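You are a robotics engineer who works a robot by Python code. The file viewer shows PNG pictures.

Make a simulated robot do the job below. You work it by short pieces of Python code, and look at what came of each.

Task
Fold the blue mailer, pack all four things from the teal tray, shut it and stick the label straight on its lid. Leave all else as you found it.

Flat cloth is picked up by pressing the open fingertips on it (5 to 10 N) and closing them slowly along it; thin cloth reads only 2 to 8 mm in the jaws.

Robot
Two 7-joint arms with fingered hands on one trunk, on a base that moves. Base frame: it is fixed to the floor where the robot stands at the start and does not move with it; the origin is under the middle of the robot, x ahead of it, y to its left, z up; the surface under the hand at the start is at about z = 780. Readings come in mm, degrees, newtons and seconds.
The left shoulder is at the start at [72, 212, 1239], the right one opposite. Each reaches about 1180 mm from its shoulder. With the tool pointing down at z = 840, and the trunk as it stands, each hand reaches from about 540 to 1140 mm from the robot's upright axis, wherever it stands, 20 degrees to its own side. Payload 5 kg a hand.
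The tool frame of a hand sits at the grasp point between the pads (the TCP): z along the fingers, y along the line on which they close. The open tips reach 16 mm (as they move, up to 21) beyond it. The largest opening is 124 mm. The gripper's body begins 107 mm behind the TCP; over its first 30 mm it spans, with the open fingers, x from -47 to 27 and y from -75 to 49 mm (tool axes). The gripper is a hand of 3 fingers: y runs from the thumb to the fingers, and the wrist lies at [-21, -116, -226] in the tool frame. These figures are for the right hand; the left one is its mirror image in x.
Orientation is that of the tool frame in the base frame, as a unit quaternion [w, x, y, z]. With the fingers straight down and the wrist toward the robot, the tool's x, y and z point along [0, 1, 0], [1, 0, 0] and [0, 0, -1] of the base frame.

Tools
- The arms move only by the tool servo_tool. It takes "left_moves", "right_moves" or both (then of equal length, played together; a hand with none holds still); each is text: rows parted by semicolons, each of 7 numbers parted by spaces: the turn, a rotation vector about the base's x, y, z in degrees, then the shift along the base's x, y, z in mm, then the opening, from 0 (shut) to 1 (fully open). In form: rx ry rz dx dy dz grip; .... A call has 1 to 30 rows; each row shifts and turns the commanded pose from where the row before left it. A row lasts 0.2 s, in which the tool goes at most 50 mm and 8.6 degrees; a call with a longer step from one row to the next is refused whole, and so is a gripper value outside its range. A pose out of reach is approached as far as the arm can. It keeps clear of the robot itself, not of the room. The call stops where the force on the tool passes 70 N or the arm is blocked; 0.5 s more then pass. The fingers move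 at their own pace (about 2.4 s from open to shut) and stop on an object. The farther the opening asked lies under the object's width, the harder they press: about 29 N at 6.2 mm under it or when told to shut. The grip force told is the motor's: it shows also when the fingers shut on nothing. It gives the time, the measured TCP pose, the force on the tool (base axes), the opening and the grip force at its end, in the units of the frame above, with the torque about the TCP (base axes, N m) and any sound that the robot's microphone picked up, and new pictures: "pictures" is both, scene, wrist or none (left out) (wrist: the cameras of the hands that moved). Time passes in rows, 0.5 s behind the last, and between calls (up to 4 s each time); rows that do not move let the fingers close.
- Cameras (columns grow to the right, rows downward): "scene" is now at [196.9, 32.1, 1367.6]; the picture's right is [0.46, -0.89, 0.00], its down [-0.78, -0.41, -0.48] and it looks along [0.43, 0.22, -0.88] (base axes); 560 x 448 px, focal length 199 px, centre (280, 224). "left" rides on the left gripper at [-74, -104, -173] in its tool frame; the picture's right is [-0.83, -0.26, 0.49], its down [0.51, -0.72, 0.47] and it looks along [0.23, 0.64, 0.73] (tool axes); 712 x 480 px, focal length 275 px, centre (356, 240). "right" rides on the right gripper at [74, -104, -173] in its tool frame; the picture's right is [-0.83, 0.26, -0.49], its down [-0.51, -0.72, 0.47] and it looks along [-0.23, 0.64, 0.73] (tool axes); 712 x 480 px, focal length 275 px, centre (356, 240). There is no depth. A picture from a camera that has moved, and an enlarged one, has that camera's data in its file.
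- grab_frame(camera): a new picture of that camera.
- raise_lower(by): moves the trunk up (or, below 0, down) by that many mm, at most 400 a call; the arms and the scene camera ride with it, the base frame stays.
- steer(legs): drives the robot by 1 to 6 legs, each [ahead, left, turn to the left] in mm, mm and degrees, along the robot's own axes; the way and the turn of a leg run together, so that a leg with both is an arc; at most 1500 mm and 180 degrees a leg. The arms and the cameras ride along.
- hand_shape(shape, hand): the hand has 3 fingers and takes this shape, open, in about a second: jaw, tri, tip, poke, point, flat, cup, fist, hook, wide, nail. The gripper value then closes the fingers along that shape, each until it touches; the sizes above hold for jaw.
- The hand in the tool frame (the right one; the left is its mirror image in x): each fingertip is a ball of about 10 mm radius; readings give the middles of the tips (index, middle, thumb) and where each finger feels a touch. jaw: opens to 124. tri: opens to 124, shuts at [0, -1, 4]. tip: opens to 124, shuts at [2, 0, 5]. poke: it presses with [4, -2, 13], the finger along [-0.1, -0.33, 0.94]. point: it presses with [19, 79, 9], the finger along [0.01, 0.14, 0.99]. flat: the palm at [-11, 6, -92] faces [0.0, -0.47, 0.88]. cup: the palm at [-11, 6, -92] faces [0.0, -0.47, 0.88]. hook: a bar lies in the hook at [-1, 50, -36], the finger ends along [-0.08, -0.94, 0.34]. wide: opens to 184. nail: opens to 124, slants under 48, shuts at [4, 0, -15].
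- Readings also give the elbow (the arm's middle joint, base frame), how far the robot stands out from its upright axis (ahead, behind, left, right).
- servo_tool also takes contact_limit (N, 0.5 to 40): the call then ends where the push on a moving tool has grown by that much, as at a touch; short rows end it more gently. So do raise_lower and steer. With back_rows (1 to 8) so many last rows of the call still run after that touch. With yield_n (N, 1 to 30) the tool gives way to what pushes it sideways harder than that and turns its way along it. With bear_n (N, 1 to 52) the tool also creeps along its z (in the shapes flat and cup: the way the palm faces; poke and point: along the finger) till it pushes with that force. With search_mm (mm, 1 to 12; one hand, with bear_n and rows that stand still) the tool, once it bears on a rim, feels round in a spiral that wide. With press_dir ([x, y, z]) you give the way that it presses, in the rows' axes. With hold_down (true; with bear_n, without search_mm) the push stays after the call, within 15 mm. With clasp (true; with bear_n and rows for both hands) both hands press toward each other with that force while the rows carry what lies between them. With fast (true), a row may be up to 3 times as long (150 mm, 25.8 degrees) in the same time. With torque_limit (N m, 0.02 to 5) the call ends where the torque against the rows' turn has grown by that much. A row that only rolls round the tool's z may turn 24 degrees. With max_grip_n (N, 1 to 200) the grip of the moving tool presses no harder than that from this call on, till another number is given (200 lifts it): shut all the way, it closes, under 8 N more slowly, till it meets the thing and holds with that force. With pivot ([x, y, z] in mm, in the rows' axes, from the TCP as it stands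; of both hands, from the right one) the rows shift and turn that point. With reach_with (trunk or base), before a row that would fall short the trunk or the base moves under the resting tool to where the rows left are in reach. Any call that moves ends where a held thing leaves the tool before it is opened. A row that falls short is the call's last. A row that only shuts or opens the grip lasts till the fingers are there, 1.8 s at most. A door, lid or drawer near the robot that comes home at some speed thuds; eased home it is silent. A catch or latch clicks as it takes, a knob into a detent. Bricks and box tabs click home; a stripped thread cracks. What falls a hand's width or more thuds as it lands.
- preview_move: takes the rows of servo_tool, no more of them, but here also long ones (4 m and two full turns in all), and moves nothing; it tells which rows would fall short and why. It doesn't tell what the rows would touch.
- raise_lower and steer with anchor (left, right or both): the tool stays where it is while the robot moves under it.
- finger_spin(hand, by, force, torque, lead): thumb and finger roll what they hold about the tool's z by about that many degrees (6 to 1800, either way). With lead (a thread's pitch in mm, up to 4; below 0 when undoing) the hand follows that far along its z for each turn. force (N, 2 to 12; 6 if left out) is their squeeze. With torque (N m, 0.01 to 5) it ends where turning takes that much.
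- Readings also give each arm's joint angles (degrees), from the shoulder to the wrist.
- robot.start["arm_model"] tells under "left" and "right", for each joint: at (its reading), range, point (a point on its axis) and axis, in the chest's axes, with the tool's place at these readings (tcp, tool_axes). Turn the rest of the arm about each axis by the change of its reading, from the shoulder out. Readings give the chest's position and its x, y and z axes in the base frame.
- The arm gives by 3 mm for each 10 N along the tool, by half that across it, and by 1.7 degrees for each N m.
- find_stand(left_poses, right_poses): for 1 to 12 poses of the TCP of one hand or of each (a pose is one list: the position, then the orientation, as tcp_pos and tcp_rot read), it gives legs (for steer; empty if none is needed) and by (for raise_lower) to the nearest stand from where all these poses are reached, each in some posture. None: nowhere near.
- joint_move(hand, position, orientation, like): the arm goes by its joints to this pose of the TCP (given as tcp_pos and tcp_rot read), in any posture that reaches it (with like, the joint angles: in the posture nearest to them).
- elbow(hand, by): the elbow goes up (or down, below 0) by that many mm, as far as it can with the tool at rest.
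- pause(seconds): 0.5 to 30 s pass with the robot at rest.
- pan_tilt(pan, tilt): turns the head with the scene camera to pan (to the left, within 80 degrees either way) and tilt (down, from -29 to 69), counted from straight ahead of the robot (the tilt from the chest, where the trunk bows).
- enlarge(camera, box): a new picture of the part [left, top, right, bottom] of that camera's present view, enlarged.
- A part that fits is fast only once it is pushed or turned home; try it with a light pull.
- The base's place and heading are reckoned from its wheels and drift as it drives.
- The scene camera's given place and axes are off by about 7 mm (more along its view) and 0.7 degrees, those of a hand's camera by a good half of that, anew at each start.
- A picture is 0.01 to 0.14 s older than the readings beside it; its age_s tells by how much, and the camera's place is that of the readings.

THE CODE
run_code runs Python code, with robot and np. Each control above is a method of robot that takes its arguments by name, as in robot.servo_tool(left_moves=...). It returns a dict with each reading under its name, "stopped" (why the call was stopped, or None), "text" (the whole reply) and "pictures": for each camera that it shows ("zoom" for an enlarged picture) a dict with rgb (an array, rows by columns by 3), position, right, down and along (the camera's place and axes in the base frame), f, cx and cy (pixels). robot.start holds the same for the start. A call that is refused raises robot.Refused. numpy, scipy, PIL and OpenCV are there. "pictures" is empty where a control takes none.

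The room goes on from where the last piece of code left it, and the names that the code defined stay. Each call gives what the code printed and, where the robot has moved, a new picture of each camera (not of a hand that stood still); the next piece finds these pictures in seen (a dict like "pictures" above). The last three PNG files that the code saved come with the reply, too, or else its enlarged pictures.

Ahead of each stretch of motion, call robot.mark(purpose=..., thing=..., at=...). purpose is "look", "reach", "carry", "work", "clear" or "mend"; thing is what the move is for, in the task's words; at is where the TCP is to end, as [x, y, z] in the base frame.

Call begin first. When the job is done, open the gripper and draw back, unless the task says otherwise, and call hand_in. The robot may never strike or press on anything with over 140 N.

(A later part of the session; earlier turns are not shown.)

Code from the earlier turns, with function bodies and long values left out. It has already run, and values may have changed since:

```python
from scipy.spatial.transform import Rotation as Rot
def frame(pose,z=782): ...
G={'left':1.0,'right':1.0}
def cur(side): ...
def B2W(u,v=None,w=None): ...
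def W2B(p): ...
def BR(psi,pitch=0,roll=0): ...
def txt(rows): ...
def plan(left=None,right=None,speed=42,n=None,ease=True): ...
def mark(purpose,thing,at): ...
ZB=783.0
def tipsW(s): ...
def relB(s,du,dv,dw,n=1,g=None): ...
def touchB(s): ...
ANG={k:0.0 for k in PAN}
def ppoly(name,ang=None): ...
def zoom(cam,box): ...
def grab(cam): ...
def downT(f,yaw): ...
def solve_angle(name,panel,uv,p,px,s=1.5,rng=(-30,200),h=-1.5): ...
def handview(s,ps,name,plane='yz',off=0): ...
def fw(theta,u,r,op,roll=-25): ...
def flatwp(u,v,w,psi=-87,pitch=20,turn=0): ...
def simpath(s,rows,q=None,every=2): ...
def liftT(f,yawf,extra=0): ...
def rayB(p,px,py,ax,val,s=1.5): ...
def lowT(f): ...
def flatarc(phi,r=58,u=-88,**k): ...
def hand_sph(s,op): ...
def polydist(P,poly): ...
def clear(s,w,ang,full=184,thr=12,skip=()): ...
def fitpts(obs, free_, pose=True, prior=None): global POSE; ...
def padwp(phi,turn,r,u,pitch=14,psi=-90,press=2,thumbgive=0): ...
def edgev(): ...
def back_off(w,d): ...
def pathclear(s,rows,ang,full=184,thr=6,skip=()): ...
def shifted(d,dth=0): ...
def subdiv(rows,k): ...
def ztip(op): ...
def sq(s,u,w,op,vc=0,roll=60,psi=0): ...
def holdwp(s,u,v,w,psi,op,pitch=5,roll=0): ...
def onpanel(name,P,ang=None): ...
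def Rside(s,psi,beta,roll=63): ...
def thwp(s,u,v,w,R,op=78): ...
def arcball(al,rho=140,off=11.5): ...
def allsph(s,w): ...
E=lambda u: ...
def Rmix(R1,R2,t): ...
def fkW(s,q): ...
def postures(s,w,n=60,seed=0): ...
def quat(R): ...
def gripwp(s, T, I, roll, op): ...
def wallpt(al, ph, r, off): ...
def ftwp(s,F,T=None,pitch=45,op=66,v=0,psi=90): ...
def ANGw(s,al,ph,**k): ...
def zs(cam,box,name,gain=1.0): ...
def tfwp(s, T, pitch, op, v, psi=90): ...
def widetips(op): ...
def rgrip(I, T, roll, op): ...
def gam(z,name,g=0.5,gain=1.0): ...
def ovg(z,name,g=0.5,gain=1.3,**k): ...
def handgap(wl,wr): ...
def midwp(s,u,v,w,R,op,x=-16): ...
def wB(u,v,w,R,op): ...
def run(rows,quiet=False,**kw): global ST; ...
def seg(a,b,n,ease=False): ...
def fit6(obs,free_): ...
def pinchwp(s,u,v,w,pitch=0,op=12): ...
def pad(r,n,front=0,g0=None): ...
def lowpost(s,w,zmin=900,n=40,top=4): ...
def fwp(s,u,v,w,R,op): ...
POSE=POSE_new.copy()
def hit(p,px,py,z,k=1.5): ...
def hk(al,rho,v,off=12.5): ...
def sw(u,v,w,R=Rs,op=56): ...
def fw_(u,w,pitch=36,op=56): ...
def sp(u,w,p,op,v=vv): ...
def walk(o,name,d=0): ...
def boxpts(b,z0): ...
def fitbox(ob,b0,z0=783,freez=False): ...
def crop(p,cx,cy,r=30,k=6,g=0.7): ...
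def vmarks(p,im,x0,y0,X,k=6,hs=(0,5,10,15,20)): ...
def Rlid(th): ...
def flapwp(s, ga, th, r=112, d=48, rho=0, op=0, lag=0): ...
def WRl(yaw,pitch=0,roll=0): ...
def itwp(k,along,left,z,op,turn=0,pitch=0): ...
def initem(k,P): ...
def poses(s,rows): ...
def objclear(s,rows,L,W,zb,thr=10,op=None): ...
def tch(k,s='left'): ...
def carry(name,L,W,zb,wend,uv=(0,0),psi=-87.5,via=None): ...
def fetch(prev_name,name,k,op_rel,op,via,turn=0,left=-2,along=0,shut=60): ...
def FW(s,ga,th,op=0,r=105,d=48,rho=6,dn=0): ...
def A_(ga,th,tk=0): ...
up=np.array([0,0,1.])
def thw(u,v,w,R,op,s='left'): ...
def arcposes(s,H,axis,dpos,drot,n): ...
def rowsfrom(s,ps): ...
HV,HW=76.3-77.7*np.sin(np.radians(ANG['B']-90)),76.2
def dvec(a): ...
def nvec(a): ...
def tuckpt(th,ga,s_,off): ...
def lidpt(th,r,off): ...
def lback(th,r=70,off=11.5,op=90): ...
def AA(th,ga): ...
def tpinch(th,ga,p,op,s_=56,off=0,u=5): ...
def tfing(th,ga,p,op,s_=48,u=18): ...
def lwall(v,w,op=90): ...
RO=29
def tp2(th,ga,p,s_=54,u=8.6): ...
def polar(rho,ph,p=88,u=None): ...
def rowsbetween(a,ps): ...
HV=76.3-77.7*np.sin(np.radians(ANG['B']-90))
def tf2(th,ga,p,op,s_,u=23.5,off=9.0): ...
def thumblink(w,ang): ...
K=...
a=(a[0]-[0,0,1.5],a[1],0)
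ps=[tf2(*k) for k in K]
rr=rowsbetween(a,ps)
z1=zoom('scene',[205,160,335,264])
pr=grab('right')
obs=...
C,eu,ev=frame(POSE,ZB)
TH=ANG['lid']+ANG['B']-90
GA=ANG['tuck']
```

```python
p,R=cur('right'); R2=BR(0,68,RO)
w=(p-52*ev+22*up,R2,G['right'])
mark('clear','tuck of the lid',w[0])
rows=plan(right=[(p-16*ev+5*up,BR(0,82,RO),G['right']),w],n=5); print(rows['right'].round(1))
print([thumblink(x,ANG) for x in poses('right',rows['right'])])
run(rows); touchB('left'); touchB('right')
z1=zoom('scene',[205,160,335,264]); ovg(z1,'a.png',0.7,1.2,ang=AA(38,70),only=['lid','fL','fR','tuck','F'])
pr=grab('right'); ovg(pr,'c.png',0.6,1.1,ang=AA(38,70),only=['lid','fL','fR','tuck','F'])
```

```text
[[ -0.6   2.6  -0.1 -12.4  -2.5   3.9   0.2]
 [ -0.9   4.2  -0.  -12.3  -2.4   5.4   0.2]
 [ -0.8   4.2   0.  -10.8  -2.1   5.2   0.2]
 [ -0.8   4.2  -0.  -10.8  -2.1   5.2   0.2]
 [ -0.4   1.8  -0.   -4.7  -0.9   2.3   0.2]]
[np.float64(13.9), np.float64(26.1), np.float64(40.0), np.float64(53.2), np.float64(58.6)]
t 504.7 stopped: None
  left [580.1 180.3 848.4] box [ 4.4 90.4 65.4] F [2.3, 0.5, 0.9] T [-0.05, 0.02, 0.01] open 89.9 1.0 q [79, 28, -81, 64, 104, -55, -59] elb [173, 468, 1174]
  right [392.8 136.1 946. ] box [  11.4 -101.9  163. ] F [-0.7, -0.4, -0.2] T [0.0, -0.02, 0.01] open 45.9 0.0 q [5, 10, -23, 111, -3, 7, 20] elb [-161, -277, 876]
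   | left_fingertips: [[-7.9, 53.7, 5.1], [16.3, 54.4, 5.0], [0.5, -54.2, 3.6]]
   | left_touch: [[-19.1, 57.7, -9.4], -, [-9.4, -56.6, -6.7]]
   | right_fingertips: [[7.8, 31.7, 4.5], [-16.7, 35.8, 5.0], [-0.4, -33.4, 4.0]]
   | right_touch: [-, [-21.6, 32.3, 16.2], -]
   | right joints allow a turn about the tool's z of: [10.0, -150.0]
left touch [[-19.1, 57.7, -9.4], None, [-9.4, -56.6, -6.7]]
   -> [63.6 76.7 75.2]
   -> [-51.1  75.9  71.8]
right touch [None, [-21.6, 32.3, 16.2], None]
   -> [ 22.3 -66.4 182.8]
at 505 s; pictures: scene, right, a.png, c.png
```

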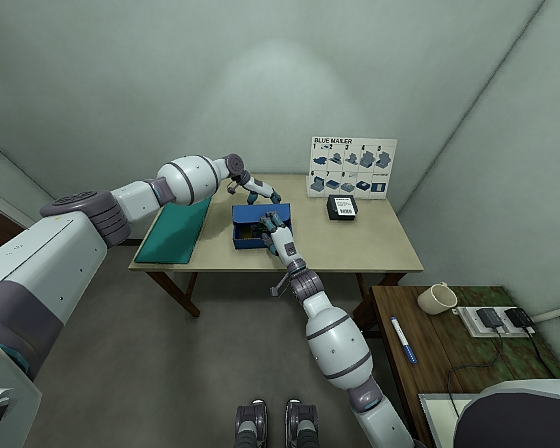

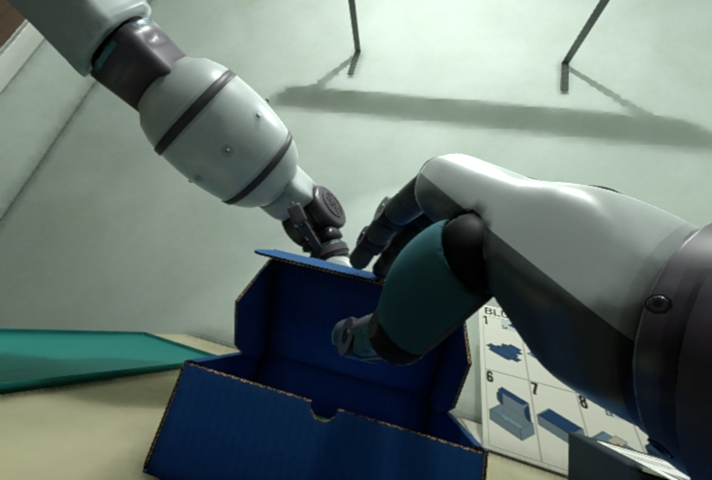

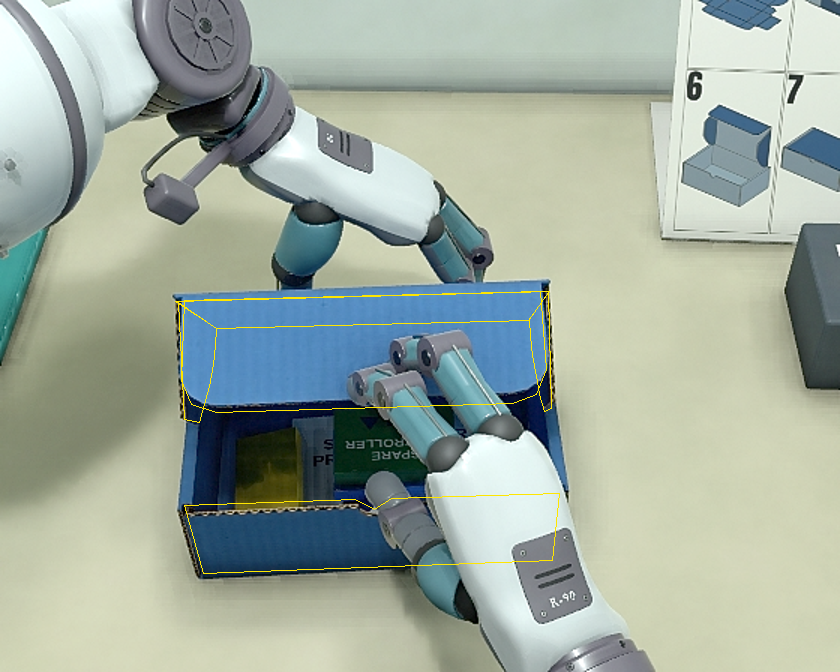

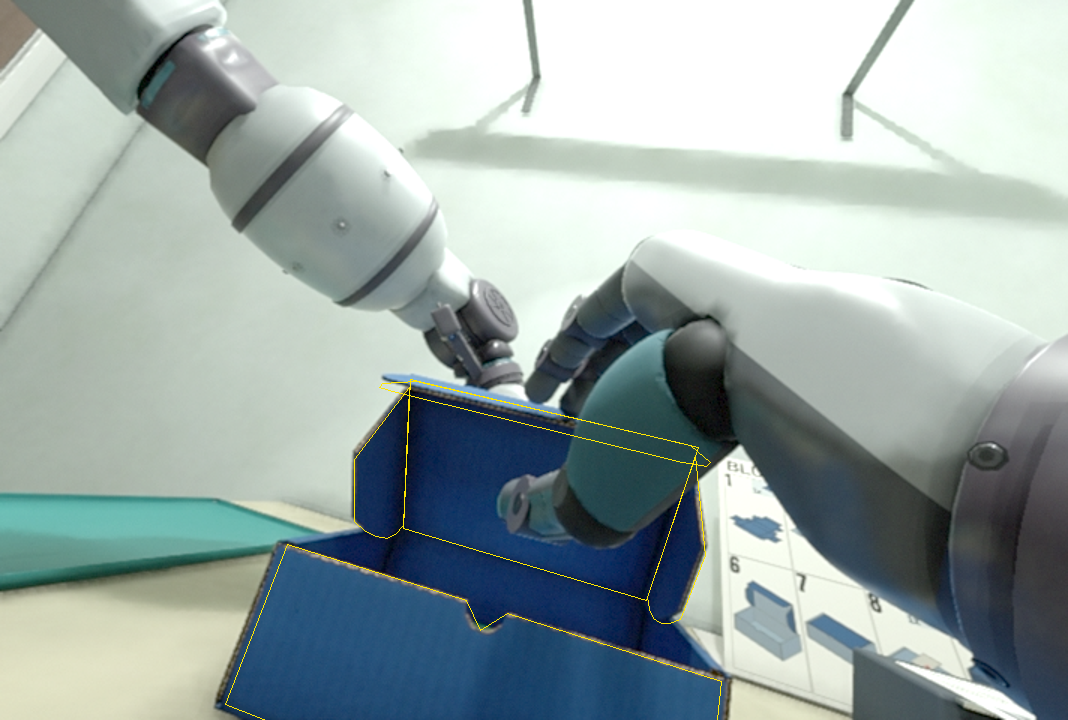

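```python
ANG.update(tuck=70,lid=36)
obs=[(z1,186,513,'F',(-117.3,-153.8)),(z1,202,576,'F',(-117.3,-76.3)),(z1,177,296,'lid',(-109.5,303)),(z1,550,282,'lid',(109.5,303)),
     (pr,411,378,'lid',(-109.5,303)),(pr,353,453,'fL',(-177.6,272)),(pr,705,546,'fR',(177.6,272)),(pr,284,543,'F',(-117.3,-153.8)),(pr,724,680,'F',(117.3,-153.8)),(pr,223,706,'F',(-117.3,-76.3)),(pr,487,630,'F',(0,-143)),(pr,398,381,'tuck',(-84,374.5)),(z1,213,408,'tuck',(-84,374.5))]
fitpts(obs,['F','lid','tuck','fL','fR'])
C,eu,ev=frame(POSE,ZB); TH=ANG['lid']+ANG['B']-90; GA=ANG['tuck']; touchB('left'); touchB('right')
OP=46; TOFF=np.array([-0.4,-33.4,4.0]); MOFF=np.array([-16,34,5.0])
def tth(th,ga,s_,p,off=11.5,u=2):
    v,w=tuckpt(th,ga,s_,off); R=BR(0,p,RO); return (B2W(u,v,w)-R@TOFF,R,OP/184)
def lidc(w,th):
    out=[]
    for o in (TOFF,MOFF):
        X=W2B(w[0]+w[1]@o)[1:]-[HV,HW]; out.append((round(X@dvec(th),1),round(X@nvec(th),1)))
    return out
for th,ga,s_,p in ((TH,GA,52,8),(38,85,50,10),(42,100,47,15),(48,111,45,22),(58,111,44,33),(67,111,44,42)):
    w=tth(th,ga,s_,p); print(th,ga,W2B(w[0]).round(),'thumb/middle (r,n)',lidc(w,th),clear('right',w,AA(th,ga),thr=7)[:5],thumblink(w,ANG),handgap((*cur('left'),G['left']),w))
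```

```text
pose [489.9 167.6  12.1] {'F': 88.2, 'lid': 36.0, 'tuck': 68.1, 'fL': 86.2, 'fR': 88.3} res [1.6 1.4 1.4 1.2 1.  0.2 1.7 1.6 1.3 1.2 3.5 2.  2.1]
left touch [[-19.1, 57.7, -9.4], None, [-9.4, -56.6, -6.7]]
   -> [65.4 76.2 75.2]
   -> [-49.3  77.2  71.8]
right touch [None, [-21.6, 32.3, 16.2], None]
   -> [ 21.9 -66.2 182.8]
36.37452127057172 68.07524749462263 [  4. -33. 203.] thumb/middle (r,n) [(np.float64(179.1), np.float64(-43.9)), (np.float64(139.6), np.float64(11.3))] [(0, 'Mtip', 'lid'), (1, 'Ttip', 'tuck'), (3, 'Mtip', 'tuck'), (6, 'Itip', 'lid'), (6, 'Itip', 'tuck')] 99 (48.3, 'palm', 'Mdip')
38 85 [  4. -32. 185.] thumb/middle (r,n) [(np.float64(164.8), np.float64(-48.8)), (np.float64(125.7), np.float64(6.7))] [(-5, 'Mtip', 'lid'), (1, 'Itip', 'lid'), (1, 'Ttip', 'tuck'), (6, 'Itip', 'tuck')] 90.7 (42.4, 'palm', 'Mdip')
42 100 [  4. -31. 169.] thumb/middle (r,n) [(np.float64(152.2), np.float64(-48.3)), (np.float64(114.0), np.float64(7.9))] [(-3, 'Mtip', 'lid'), (1, 'Ttip', 'tuck'), (2, 'Itip', 'lid')] 72.4 (40.0, 'palm', 'Mdip')
48 111 [  4. -32. 154.] thumb/middle (r,n) [(np.float64(143.6), np.float64(-46.1)), (np.float64(106.5), np.float64(10.7))] [(-1, 'Mtip', 'lid'), (1, 'Ttip', 'tuck'), (5, 'Itip', 'lid')] 54.0 (43.0, 'palm', 'Mdip')
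58 111 [  4. -44. 135.] thumb/middle (r,n) [(np.float64(144.0), np.float64(-45.2)), (np.float64(107.8), np.float64(12.3))] [(1, 'Mtip', 'lid'), (1, 'Ttip', 'tuck'), (6, 'Itip', 'lid')] 28.3 (59.8, 'palm', 'Mdip')
67 111 [  4. -52. 116.] thumb/middle (r,n) [(np.float64(144.0), np.float64(-45.2)), (np.float64(107.8), np.float64(12.3))] [(1, 'Mtip', 'lid'), (1, 'Ttip', 'tuck'), (6, 'Itip', 'lid')] 4.9 (74.3, 'palm', 'Mdip')
at 505 s; pictures: none, as the robot has not moved
```

```python
def tw(v,w,p,u=2): R=BR(0,p,RO); return (B2W(u,v,w)-R@TOFF,R,OP/184)
print(W2B(tipsW('right')).round(0))
w1=[tw(-116,160,50),tw(-106,195,28),tw(-82,206,20),tth(TH,GA,53,15,off=15)]
r1=plan(right=w1,speed=22)['right']; print(len(r1)); pathclear('right',r1,ANG,thr=3)
K2=[(36.5,76,52,17),(38,85,50,20),(40,93,48,22),(42.5,101,47,23),(45,107,46,23.5),(48.5,111,45,24.5),(52.5,111.5,44,27.5),(56,111.5,44,30.5)]
ps=[tth(*k) for k in K2]
for k,w in zip(K2,ps): print(k,lidc(w,k[0]))
r2=rowsbetween(w1[-1],ps); last=ps[-1]
rr=np.vstack([r1,r2]); pv=robot.preview_move(right_moves=txt(rr)); print(pv['text'][:50]); print(np.abs(rr[:,:3]).max(),np.abs(r2[:,3:6]).max())
```

```text
[[   2.  -89.  192.]
 [  23.  -76.  191.]
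 [   9. -111.  131.]]
15
  row 0 [(0, 'Mtip', 'tuck')]
(36.5, 76, 52, 17) [(np.float64(172.7), np.float64(-47.7)), (np.float64(142.3), np.float64(13.0))]
(38, 85, 50, 20) [(np.float64(164.8), np.float64(-48.8)), (np.float64(136.0), np.float64(12.7))]
(40, 93, 48, 22) [(np.float64(158.0), np.float64(-48.5)), (np.float64(129.1), np.float64(13.0))]
(42.5, 101, 47, 23) [(np.float64(151.3), np.float64(-48.3)), (np.float64(120.9), np.float64(12.4))]
(45, 107, 46, 23.5) [(np.float64(146.5), np.float64(-47.4)), (np.float64(114.0), np.float64(12.3))]
(48.5, 111, 45, 24.5) [(np.float64(143.6), np.float64(-46.1)), (np.float64(108.5), np.float64(12.0))]
(52.5, 111.5, 44, 27.5) [(np.float64(143.6), np.float64(-45.2)), (np.float64(107.4), np.float64(12.4))]
(56, 111.5, 44, 30.5) [(np.float64(143.6), np.float64(-45.2)), (np.float64(106.9), np.float64(12.0))]
every row is in reach
right fingertips at the last
3.668554063201257 10.387857617150189
at 505 s; pictures: scene
```

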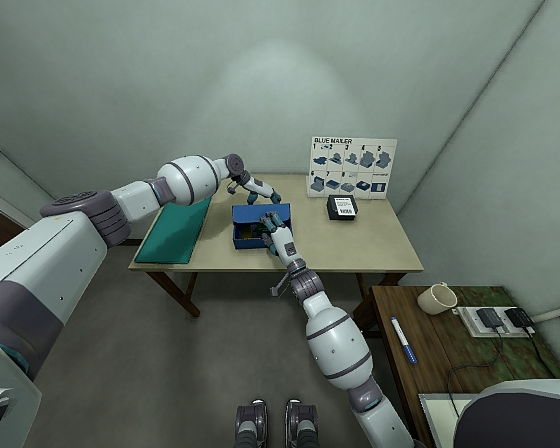

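```python
r1=plan(right=w1,n=10)['right']; pathclear('right',r1,ANG,thr=1)
mark('reach','tuck of the lid',w1[-1][0]); run({'right':r1},quiet=True); touchB('right')
mark('work','tuck of the lid',ps[-1][0]); run({'right':r2}); touchB('left'); touchB('right')
z1=zoom('scene',[205,160,335,264]); ovg(z1,'a.png',0.7,1.2,ang=AA(56,111.5),only=['lid','fL','fR','tuck','F'])
pr=grab('right'); ovg(pr,'c.png',0.6,1.1,ang=AA(56,111.5),only=['lid','fL','fR','tuck','F'])
```

```text
stopped stopped in row 10 (left hand): the held thing left the tool; the commanded pose is now the measured one
right touch [None, [-20.8, 30.0, 14.9], [-6.3, -37.2, 14.4]]
   -> [ 15.5  -7.4 205.3]
   -> [  3.3 -73.8 192.5]
t 509.4 stopped: None
  left [587.3 184.1 848.9] box [ 4.3 98.7 65.9] F [36.4, 3.8, -8.1] T [-0.12, 0.24, 0.02] open 90.3 0.0 q [80, 28, -81, 62, 105, -55, -60] elb [176, 463, 1174]
  right [432.8 154.8 943.2] box [  0.5 -58.5 160.2] F [-37.2, -3.0, 25.5] T [-0.55, -0.53, -0.1] open 48.5 26.2 q [19, 14, -28, 117, 5, -39, 35] elb [-46, -288, 889]
   | left_fingertips: [[-6.4, 54.9, 5.1], [16.3, 54.4, 5.0], [5.2, -54.7, 3.0]]
   | left_touch: [[-13.9, 58.1, -7.7], -, [-4.1, -56.5, -7.9]]
   | right_fingertips: [[7.5, 12.7, 0.1], [-13.9, 18.8, -4.2], [-1.6, -50.2, 4.0]]
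   | right_touch: [-, [-18.6, 13.8, 5.4], [-8.7, -53.7, 13.6]]
   | right joints allow a turn about the tool's z of: [130.0, -310.0]
left touch [[-13.9, 58.1, -7.7], None, [-4.1, -56.5, -7.9]]
   -> [63.3 89.7 73.8]
   -> [-51.7  89.8  73.6]
right touch [None, [-18.6, 13.8, 5.4], [-8.7, -53.7, 13.6]]
   -> [ 14.1 -39.3 156.6]
   -> [  1.9 -94.1 116.9]
at 509 s; pictures: scene, right, left, a.png, c.png
```

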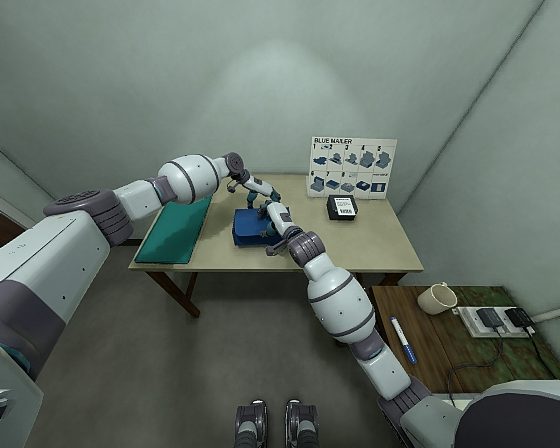

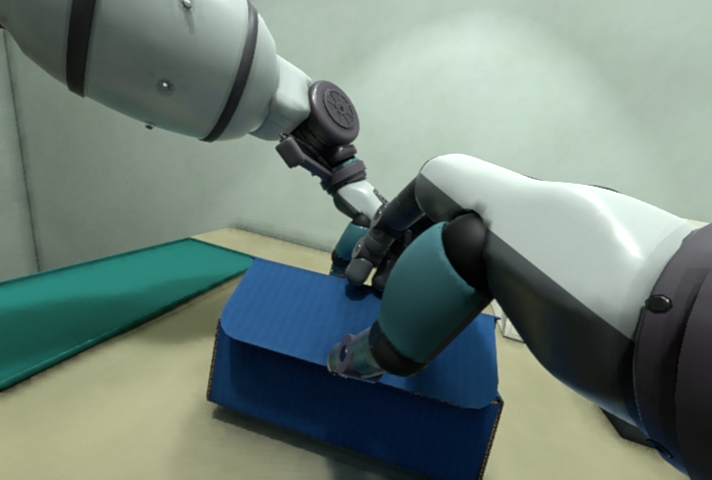

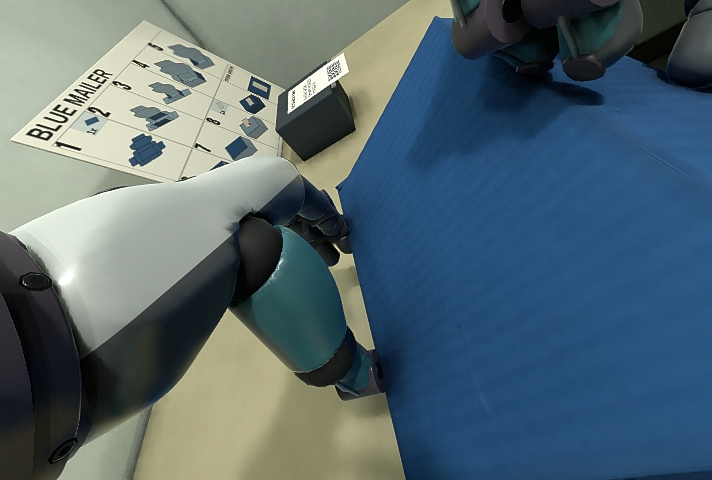

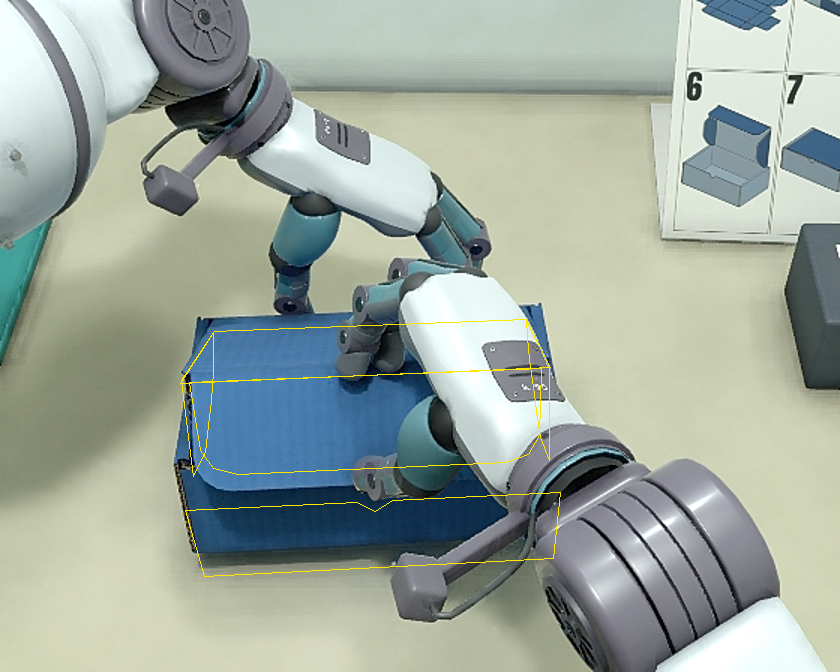

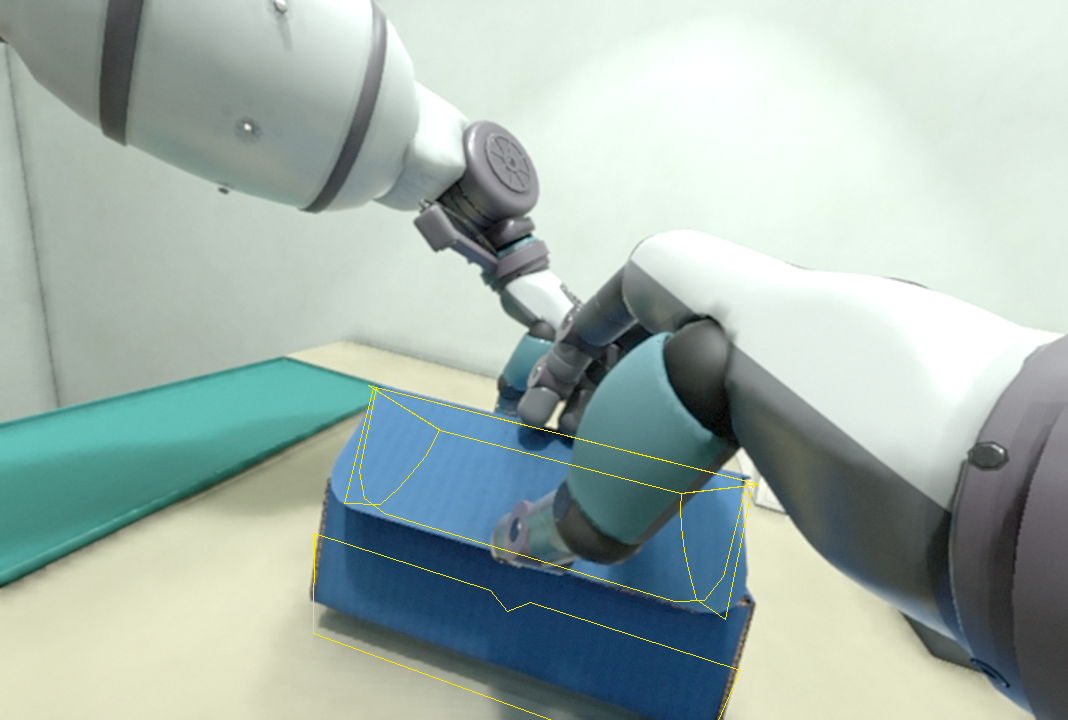

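```python
mark('mend','tuck of the lid',cur('right')[0]-25*ev+10*up)
run({'right':relB('right',0,-24,10,4)}); touchB('left'); touchB('right')
z1=zoom('scene',[205,160,335,264]); ovg(z1,'a.png',0.7,1.2,draw=False)
pr=grab('right'); ovg(pr,'c.png',0.6,1.1,draw=False)
```

```text
t 510.7 stopped: None
  left [583.5 181.6 851.9] box [ 5.9 94.4 68.9] F [16.5, 2.1, 0.2] T [-0.15, 0.01, -0.24] open 93.3 0.2 q [79, 28, -81, 63, 105, -55, -60] elb [175, 464, 1176]
  right [415.2 147.4 949.2] box [  4.1 -77.3 166.2] F [-19.3, -5.4, 14.3] T [-0.27, -0.45, -0.04] open 44.1 8.9 q [17, 14, -28, 120, 5, -40, 35] elb [-60, -295, 885]
   | left_fingertips: [[-11.7, 53.3, 5.5], [16.3, 54.4, 5.0], [-4.4, -57.2, 4.5]]
   | left_touch: [[-19.3, 56.1, -7.6], -, [-13.1, -58.8, -5.0]]
   | right_fingertips: [[7.7, 18.2, 2.6], [-14.1, 26.4, 1.8], [-2.3, -43.0, 3.7]]
   | right_touch: [-, [-19.4, 21.2, 11.3], [-6.4, -46.6, 15.0]]
   | right joints allow a turn about the tool's z of: [20.0, -310.0]
left touch [[-19.3, 56.1, -7.6], None, [-13.1, -58.8, -5.0]]
   -> [63.2 79.2 77. ]
   -> [-51.9  77.1  73.3]
right touch [None, [-19.4, 21.2, 11.3], [-6.4, -46.6, 15.0]]
   -> [ 15.5 -49.  161.9]
   -> [   2.6 -107.2  127. ]
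at 511 s; pictures: scene, right, left, a.png, c.png
```

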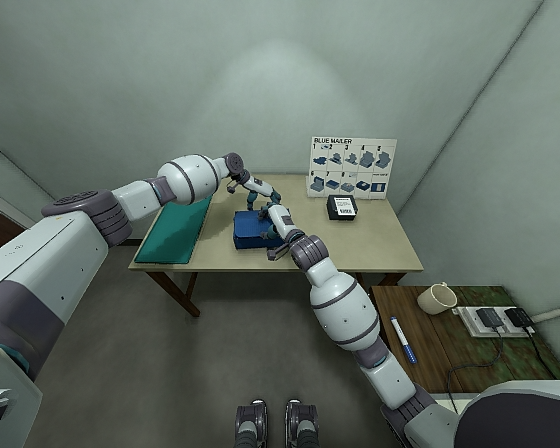

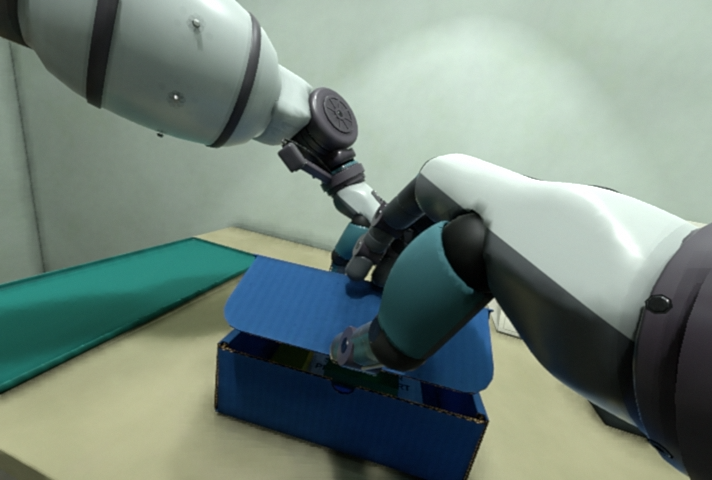

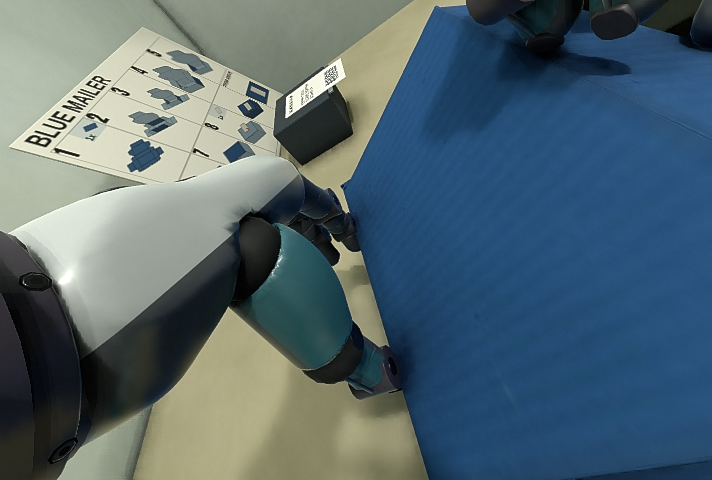

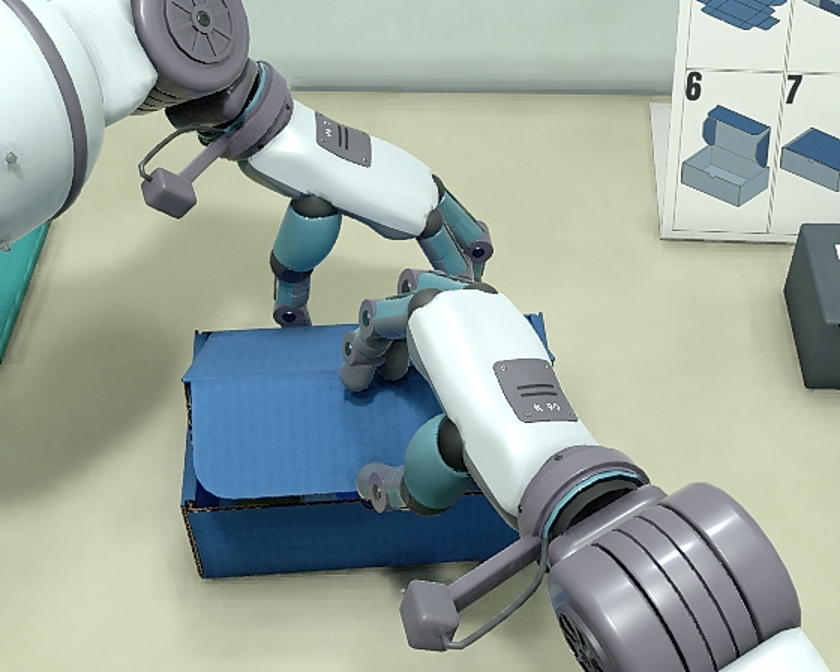

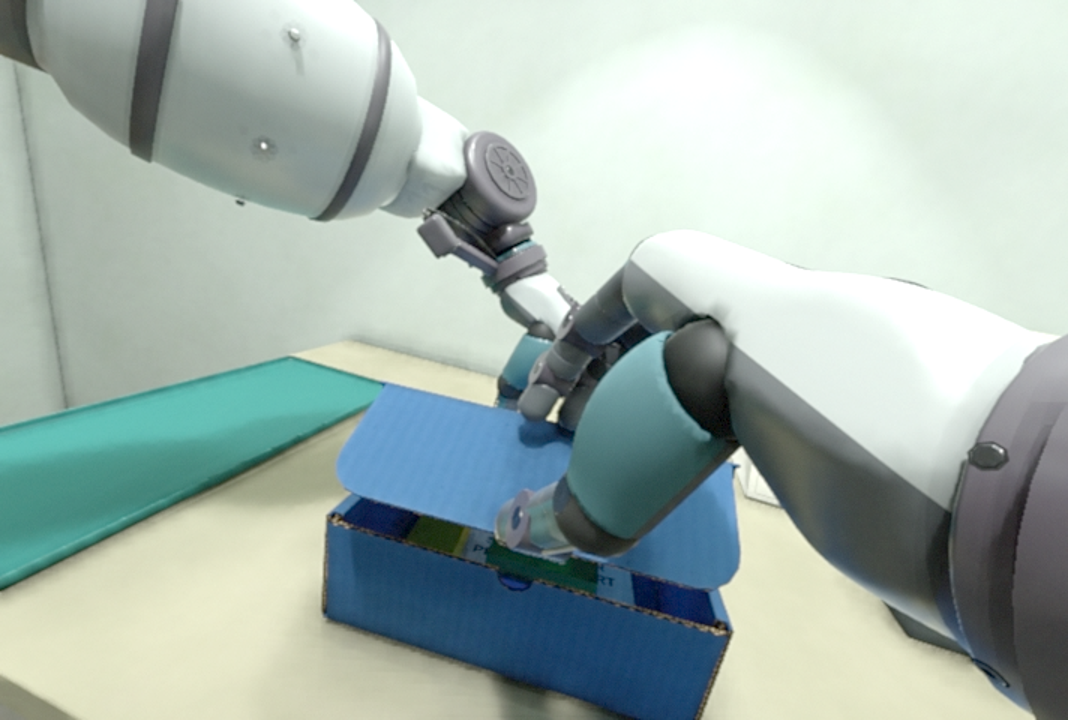

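```python
p,R=cur('right')
h=tw(-104,208,26)
cmd=(p+12*ev-9*up,R,G['right'])   # commanded pose lies deeper than the measured one
w1=[(p-8*ev+10*up,R,G['right']),tw(-121,172,28),h]
rr=np.vstack([seg(cmd,w1[0],3),seg(w1[0],w1[1],2),seg(w1[1],h,3)]); print(rr.round(1))
mark('mend','tuck of the lid',h[0])
run({'right':rr}); touchB('left'); touchB('right'); print(W2B(tipsW('right')).round(1))
z1=zoom('scene',[205,160,335,264]); ovg(z1,'a.png',0.7,1.2,draw=False)
pr=grab('right'); ovg(pr,'c.png',0.6,1.1,draw=False)
```

```text
[[ 0.   0.   0.  -6.5 -1.4  6.3  0.2]
 [ 0.   0.   0.  -6.5 -1.4  6.3  0.2]
 [ 0.   0.   0.  -6.5 -1.4  6.3  0.2]
 [-0.4  2.7 -0.1 -3.9 -0.6  7.4  0.2]
 [-0.4  2.7 -0.1 -3.9 -0.6  7.4  0.2]
 [-0.1  0.7 -0.   5.8  1.2 11.7  0.2]
 [-0.1  0.7  0.   5.8  1.2 11.7  0.2]
 [-0.1  0.7 -0.   5.8  1.2 11.7  0.2]]
t 512.1 stopped: stopped in row 5 (right hand): the held thing left the tool; the commanded pose is now the measured one
  left [580.8 180.7 850.4] box [ 6.2 91.6 67.4] F [-0.3, 1.0, -0.1] T [0.01, -0.02, 0.01] open 89.7 0.0 q [79, 28, -81, 64, 104, -55, -59] elb [170, 467, 1176]
  right [399.7 143.9 962.4] box [  4.2 -93.2 179.4] F [0.4, -0.4, 0.3] T [-0.05, -0.02, 0.01] open 46.5 0.1 q [16, 14, -28, 123, 4, -44, 35] elb [-67, -293, 886]
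   | left_fingertips: [[-8.4, 53.9, 5.0], [16.3, 54.4, 5.0], [-1.2, -57.4, 4.2]]
   | right_fingertips: [[8.9, 31.5, 5.8], [-16.1, 31.7, 5.1], [-0.3, -33.8, 3.1]]
   | right joints allow a turn about the tool's z of: [20.0, -310.0]
   | stopped in row 5 (right hand): the held thing left the tool; the commanded pose is now the measured one
left touch None
right touch None
[[  -6.4  -66.2  195.6]
 [  15.8  -59.8  186. ]
 [   3.1 -120.3  158.9]]
at 512 s; pictures: scene, right, left, a.png, c.png
```

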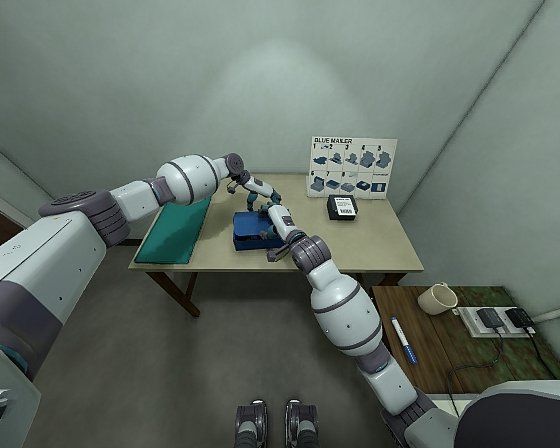

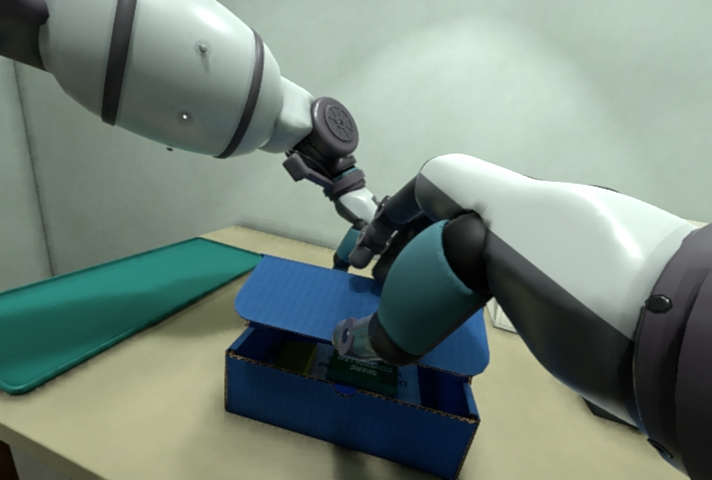

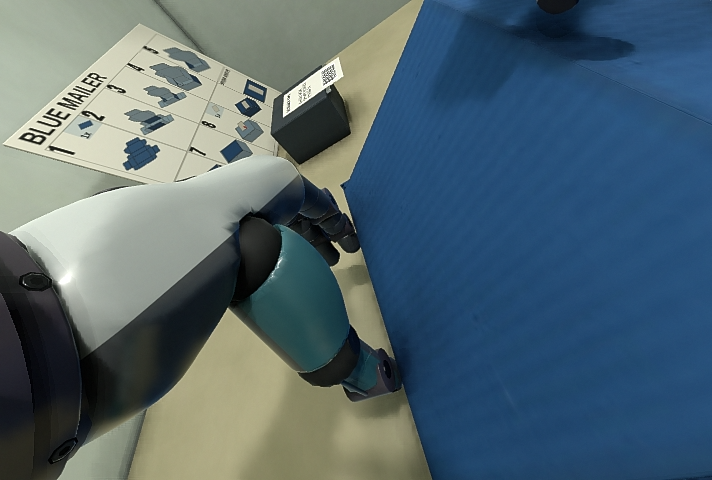

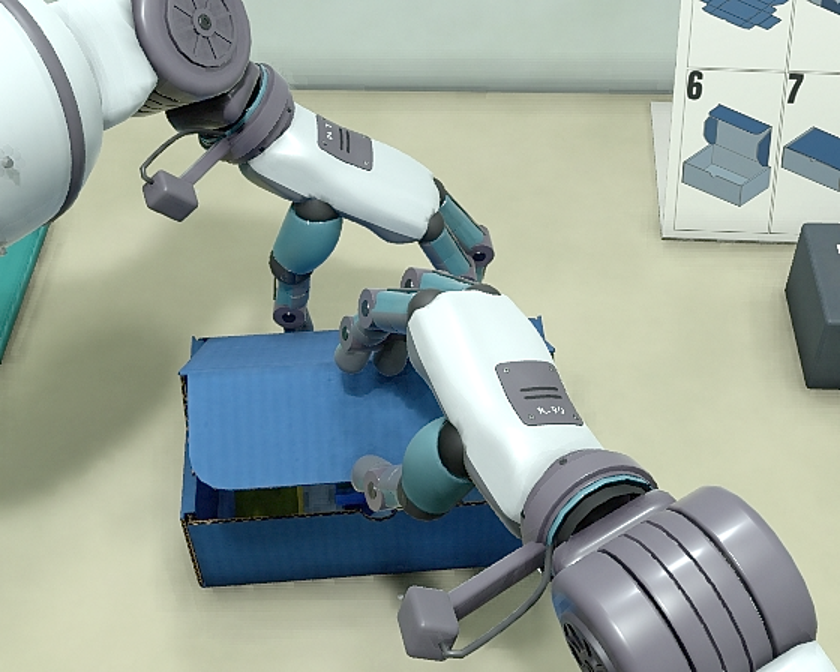

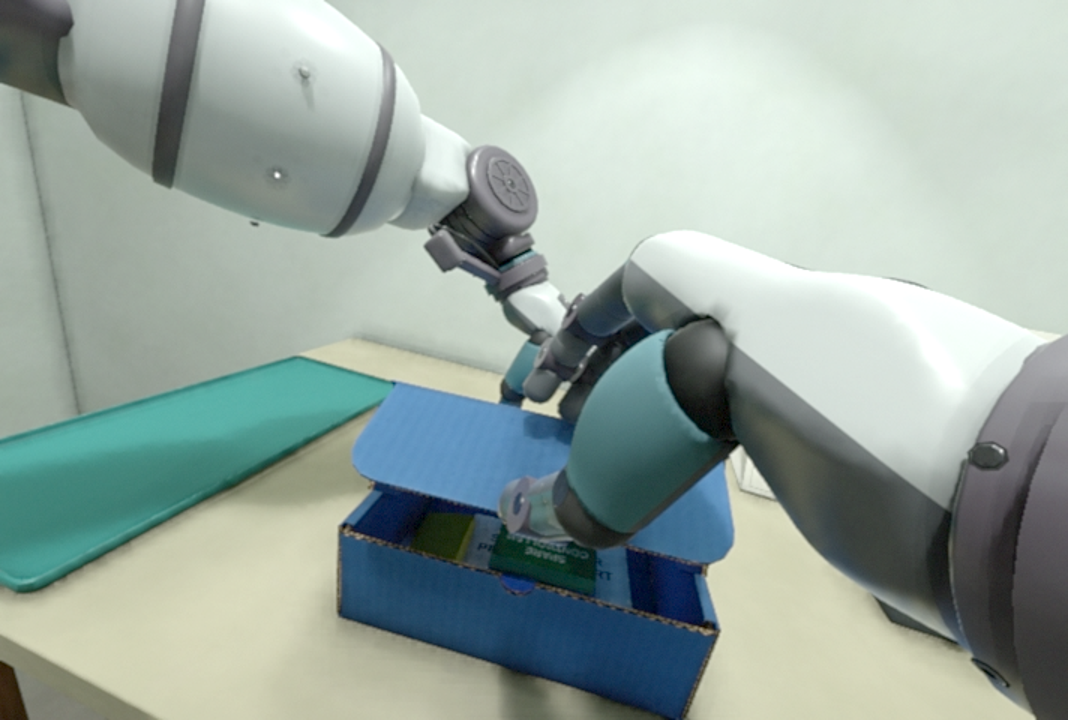

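```python
ANG.update(tuck=68,lid=52)
obs=[(z1,188,521,'F',(-117.3,-153.8)),(z1,204,585,'F',(-117.3,-76.3)),(z1,181,374,'lid',(-109.5,303)),(z1,555,349,'lid',(109.5,303)),(z1,380,521,'F',(0,-143)),
     (pr,392,382,'lid',(-109.5,303)),(pr,371,485,'fL',(-177.6,272)),(pr,706,567,'fR',(177.6,272)),(pr,344,530,'F',(-117.3,-153.8)),(pr,713,632,'F',(117.3,-153.8)),(pr,343,614,'F',(-117.3,-76.3)),(pr,517,592,'F',(0,-143)),(pr,376,481,'tuck',(-84,374.5)),(pr,695,561,'tuck',(84,374.5)),(z1,218,488,'tuck',(-84,374.5))]
fitpts(obs,['F','lid','tuck','fL','fR'])
C,eu,ev=frame(POSE,ZB); TH=ANG['lid']+ANG['B']-90; GA=ANG['tuck']
ovg(z1,'a.png',0.7,1.2,only=['lid','fL','fR','tuck','F']); ovg(pr,'c.png',0.6,1.1,only=['lid','fL','fR','tuck','F'])
print(W2B(tipsW('left')).round(1)); print(W2B(tipsW('right')).round(1)); print('C',lidpt(TH,149,0).round(1),'tip',tuckpt(TH,GA,71.5,0).round(1))
print(clear('left',(*cur('left'),G['left']),ANG,thr=15)[:5])
print(np.degrees(Rot.from_matrix(cur('right')[1]@BR(0,28,RO).T).as_rotvec()).round(1))
```

```text
pose [487.2 167.7  14. ] {'F': 86.9, 'lid': 51.0, 'tuck': 62.2, 'fL': 87.6, 'fR': 87.9} res [0.6 1.3 1.6 2.1 2.5 1.5 1.7 5.2 0.8 0.2 1.6 0.7 0.8 0.5 4.8]
[[ 64.2  88.   62.6]
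 [ 63.6 112.7  62.6]
 [-47.3  90.2  63. ]]
[[-7.900e+00 -6.330e+01  1.956e+02]
 [ 1.450e+01 -5.760e+01  1.860e+02]
 [-1.000e-01 -1.176e+02  1.589e+02]]
C [-40.8 169.1] tip [-106.3  140.4]
[(0, 'Idip', 'B'), (0, 'Idip', 'lid'), (1, 'Itip', 'B'), (4, 'Tip', 'B'), (4, 'Tip', 'lid')]
[ 0.9 -4.2 -1.8]
at 512 s; pictures: a.png, c.png
```

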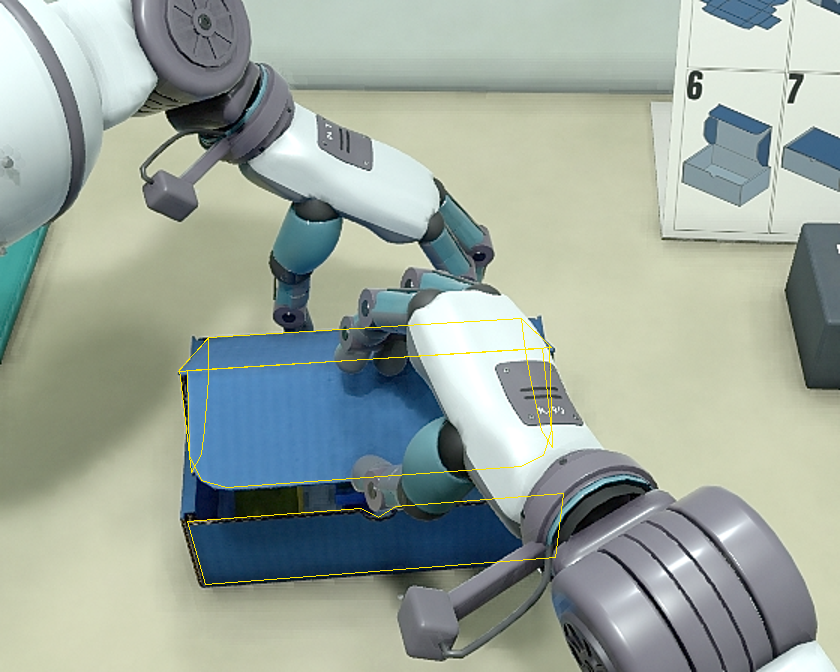

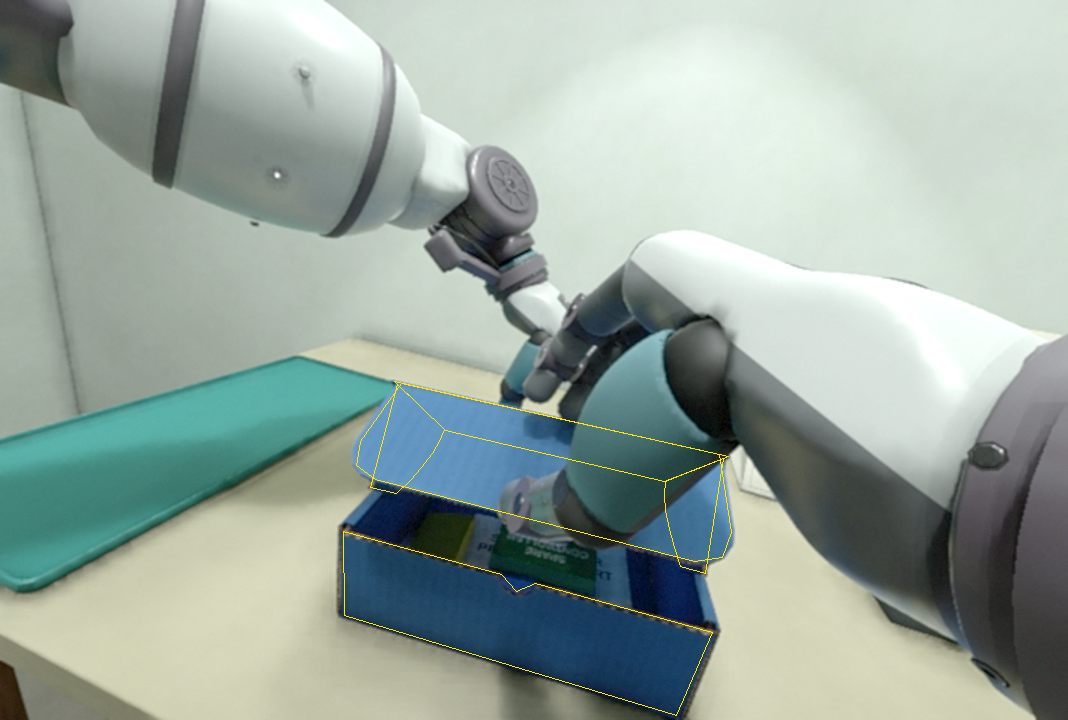

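```python
HV=77.0
K3=[(TH,GA,56,36,15),(TH,72,52,38,11.5),(TH,81,50.5,40,11.5),(TH,90,49,40,11.5),(TH,98,47.5,38,11.5),(TH,105,46,34.5,11.5),(TH+.5,111,45,29.5,11.5),(54.5,112,44,29.5,11.5),(57,112,44,31,11.5)]
ps=[tth(*k,u=0) for k in K3]
for k,w in zip(K3,ps): print(np.round(k,1),lidc(w,k[0]),[c for c in clear('right',w,AA(k[0],k[1]),thr=8) if c[1][0]!='T'][:3])
a=(*cur('right'),G['right'])
r1=seg(a,ps[0],3); pathclear('right',r1,ANG,thr=6); rr=np.vstack([r1,rowsbetween(ps[0],ps[1:])]); last=ps[-1]
mark('work','tuck of the lid',ps[-1][0])
run({'right':rr},contact_limit=11); touchB('left'); touchB('right')
z1=zoom('scene',[205,160,335,264]); ovg(z1,'a.png',0.7,1.2,ang=AA(57,112),only=['lid','tuck','F'])
pr=grab('right'); ovg(pr,'c.png',0.6,1.1,ang=AA(57,112),only=['lid','tuck','F'])
```

```text
[51.4 62.2 56.  36.  15. ] [(np.float64(188.4), np.float64(-42.5)), (np.float64(162.3), np.float64(20.2))] []
[51.4 72.  52.  38.  11.5] [(np.float64(176.0), np.float64(-45.9)), (np.float64(152.1), np.float64(17.7))] [(7, 'Mtip', 'lid'), (7, 'Mtip', 'tuck')]
[51.4 81.  50.5 40.  11.5] [(np.float64(168.3), np.float64(-48.1)), (np.float64(146.6), np.float64(16.3))] [(6, 'Mtip', 'lid'), (6, 'Mtip', 'tuck')]
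[51.4 90.  49.  40.  11.5] [(np.float64(160.5), np.float64(-49.0)), (np.float64(138.9), np.float64(15.4))] [(5, 'Mtip', 'lid'), (7, 'Itip', 'lid'), (7, 'Itip', 'tuck')]
[51.4 98.  47.5 38.  11.5] [(np.float64(153.8), np.float64(-48.6)), (np.float64(129.9), np.float64(15.0))] [(4, 'Mtip', 'lid'), (7, 'Itip', 'lid')]
[ 51.4 105.   46.   34.5  11.5] [(np.float64(148.2), np.float64(-47.4)), (np.float64(120.5), np.float64(14.6))] [(4, 'Mtip', 'lid'), (7, 'Itip', 'lid')]
[ 51.9 111.   45.   29.5  11.5] [(np.float64(143.6), np.float64(-46.1)), (np.float64(110.1), np.float64(12.9))] [(2, 'Mtip', 'lid'), (7, 'Itip', 'lid')]
[ 54.5 112.   44.   29.5  11.5] [(np.float64(143.2), np.float64(-45.1)), (np.float64(107.0), np.float64(12.4))] [(2, 'Mtip', 'lid'), (7, 'Itip', 'lid')]
[ 57.  112.   44.   31.   11.5] [(np.float64(143.2), np.float64(-45.1)), (np.float64(106.0), np.float64(11.8))] [(1, 'Mtip', 'lid'), (6, 'Itip', 'lid')]
  row 1 [(6, 'Ttip', 'tuck')]
  row 2 [(4, 'Ttip', 'tuck')]
t 515.9 stopped: None
  left [580.8 180.8 850.2] box [ 9.9 94.  67.2] F [1.7, -0.4, 0.9] T [-0.01, 0.02, 0.08] open 91.6 0.1 q [79, 28, -81, 64, 104, -55, -59] elb [172, 466, 1176]
  right [446.4 155.9 919.3] box [  1.6 -42.4 136.3] F [-2.7, -0.4, 2.6] T [0.0, 0.0, -0.03] open 47.5 0.0 q [21, 15, -29, 113, 9, -38, 34] elb [-27, -295, 893]
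   | left_fingertips: [[-8.4, 54.9, 4.7], [16.3, 54.4, 5.0], [0.2, -54.9, 4.2]]
   | left_touch: [[-17.5, 57.5, -9.2], -, -]
   | right_fingertips: [[8.9, 31.5, 5.8], [-14.4, 32.8, 5.0], [-0.7, -34.6, 4.1]]
   | right_touch: [-, [-17.0, 25.5, 7.8], [-2.6, -29.4, 8.8]]
   | right joints allow a turn about the tool's z of: [130.0, -310.0]
left touch [[-17.5, 57.5, -9.2], None, None]
   -> [68.1 79.3 76.8]
right touch [None, [-17.0, 25.5, 7.8], [-2.6, -29.4, 8.8]]
   -> [ 12.7 -12.8 136.5]
   -> [ -0.4 -63.  113.5]
at 516 s; pictures: scene, right, a.png, c.png
```

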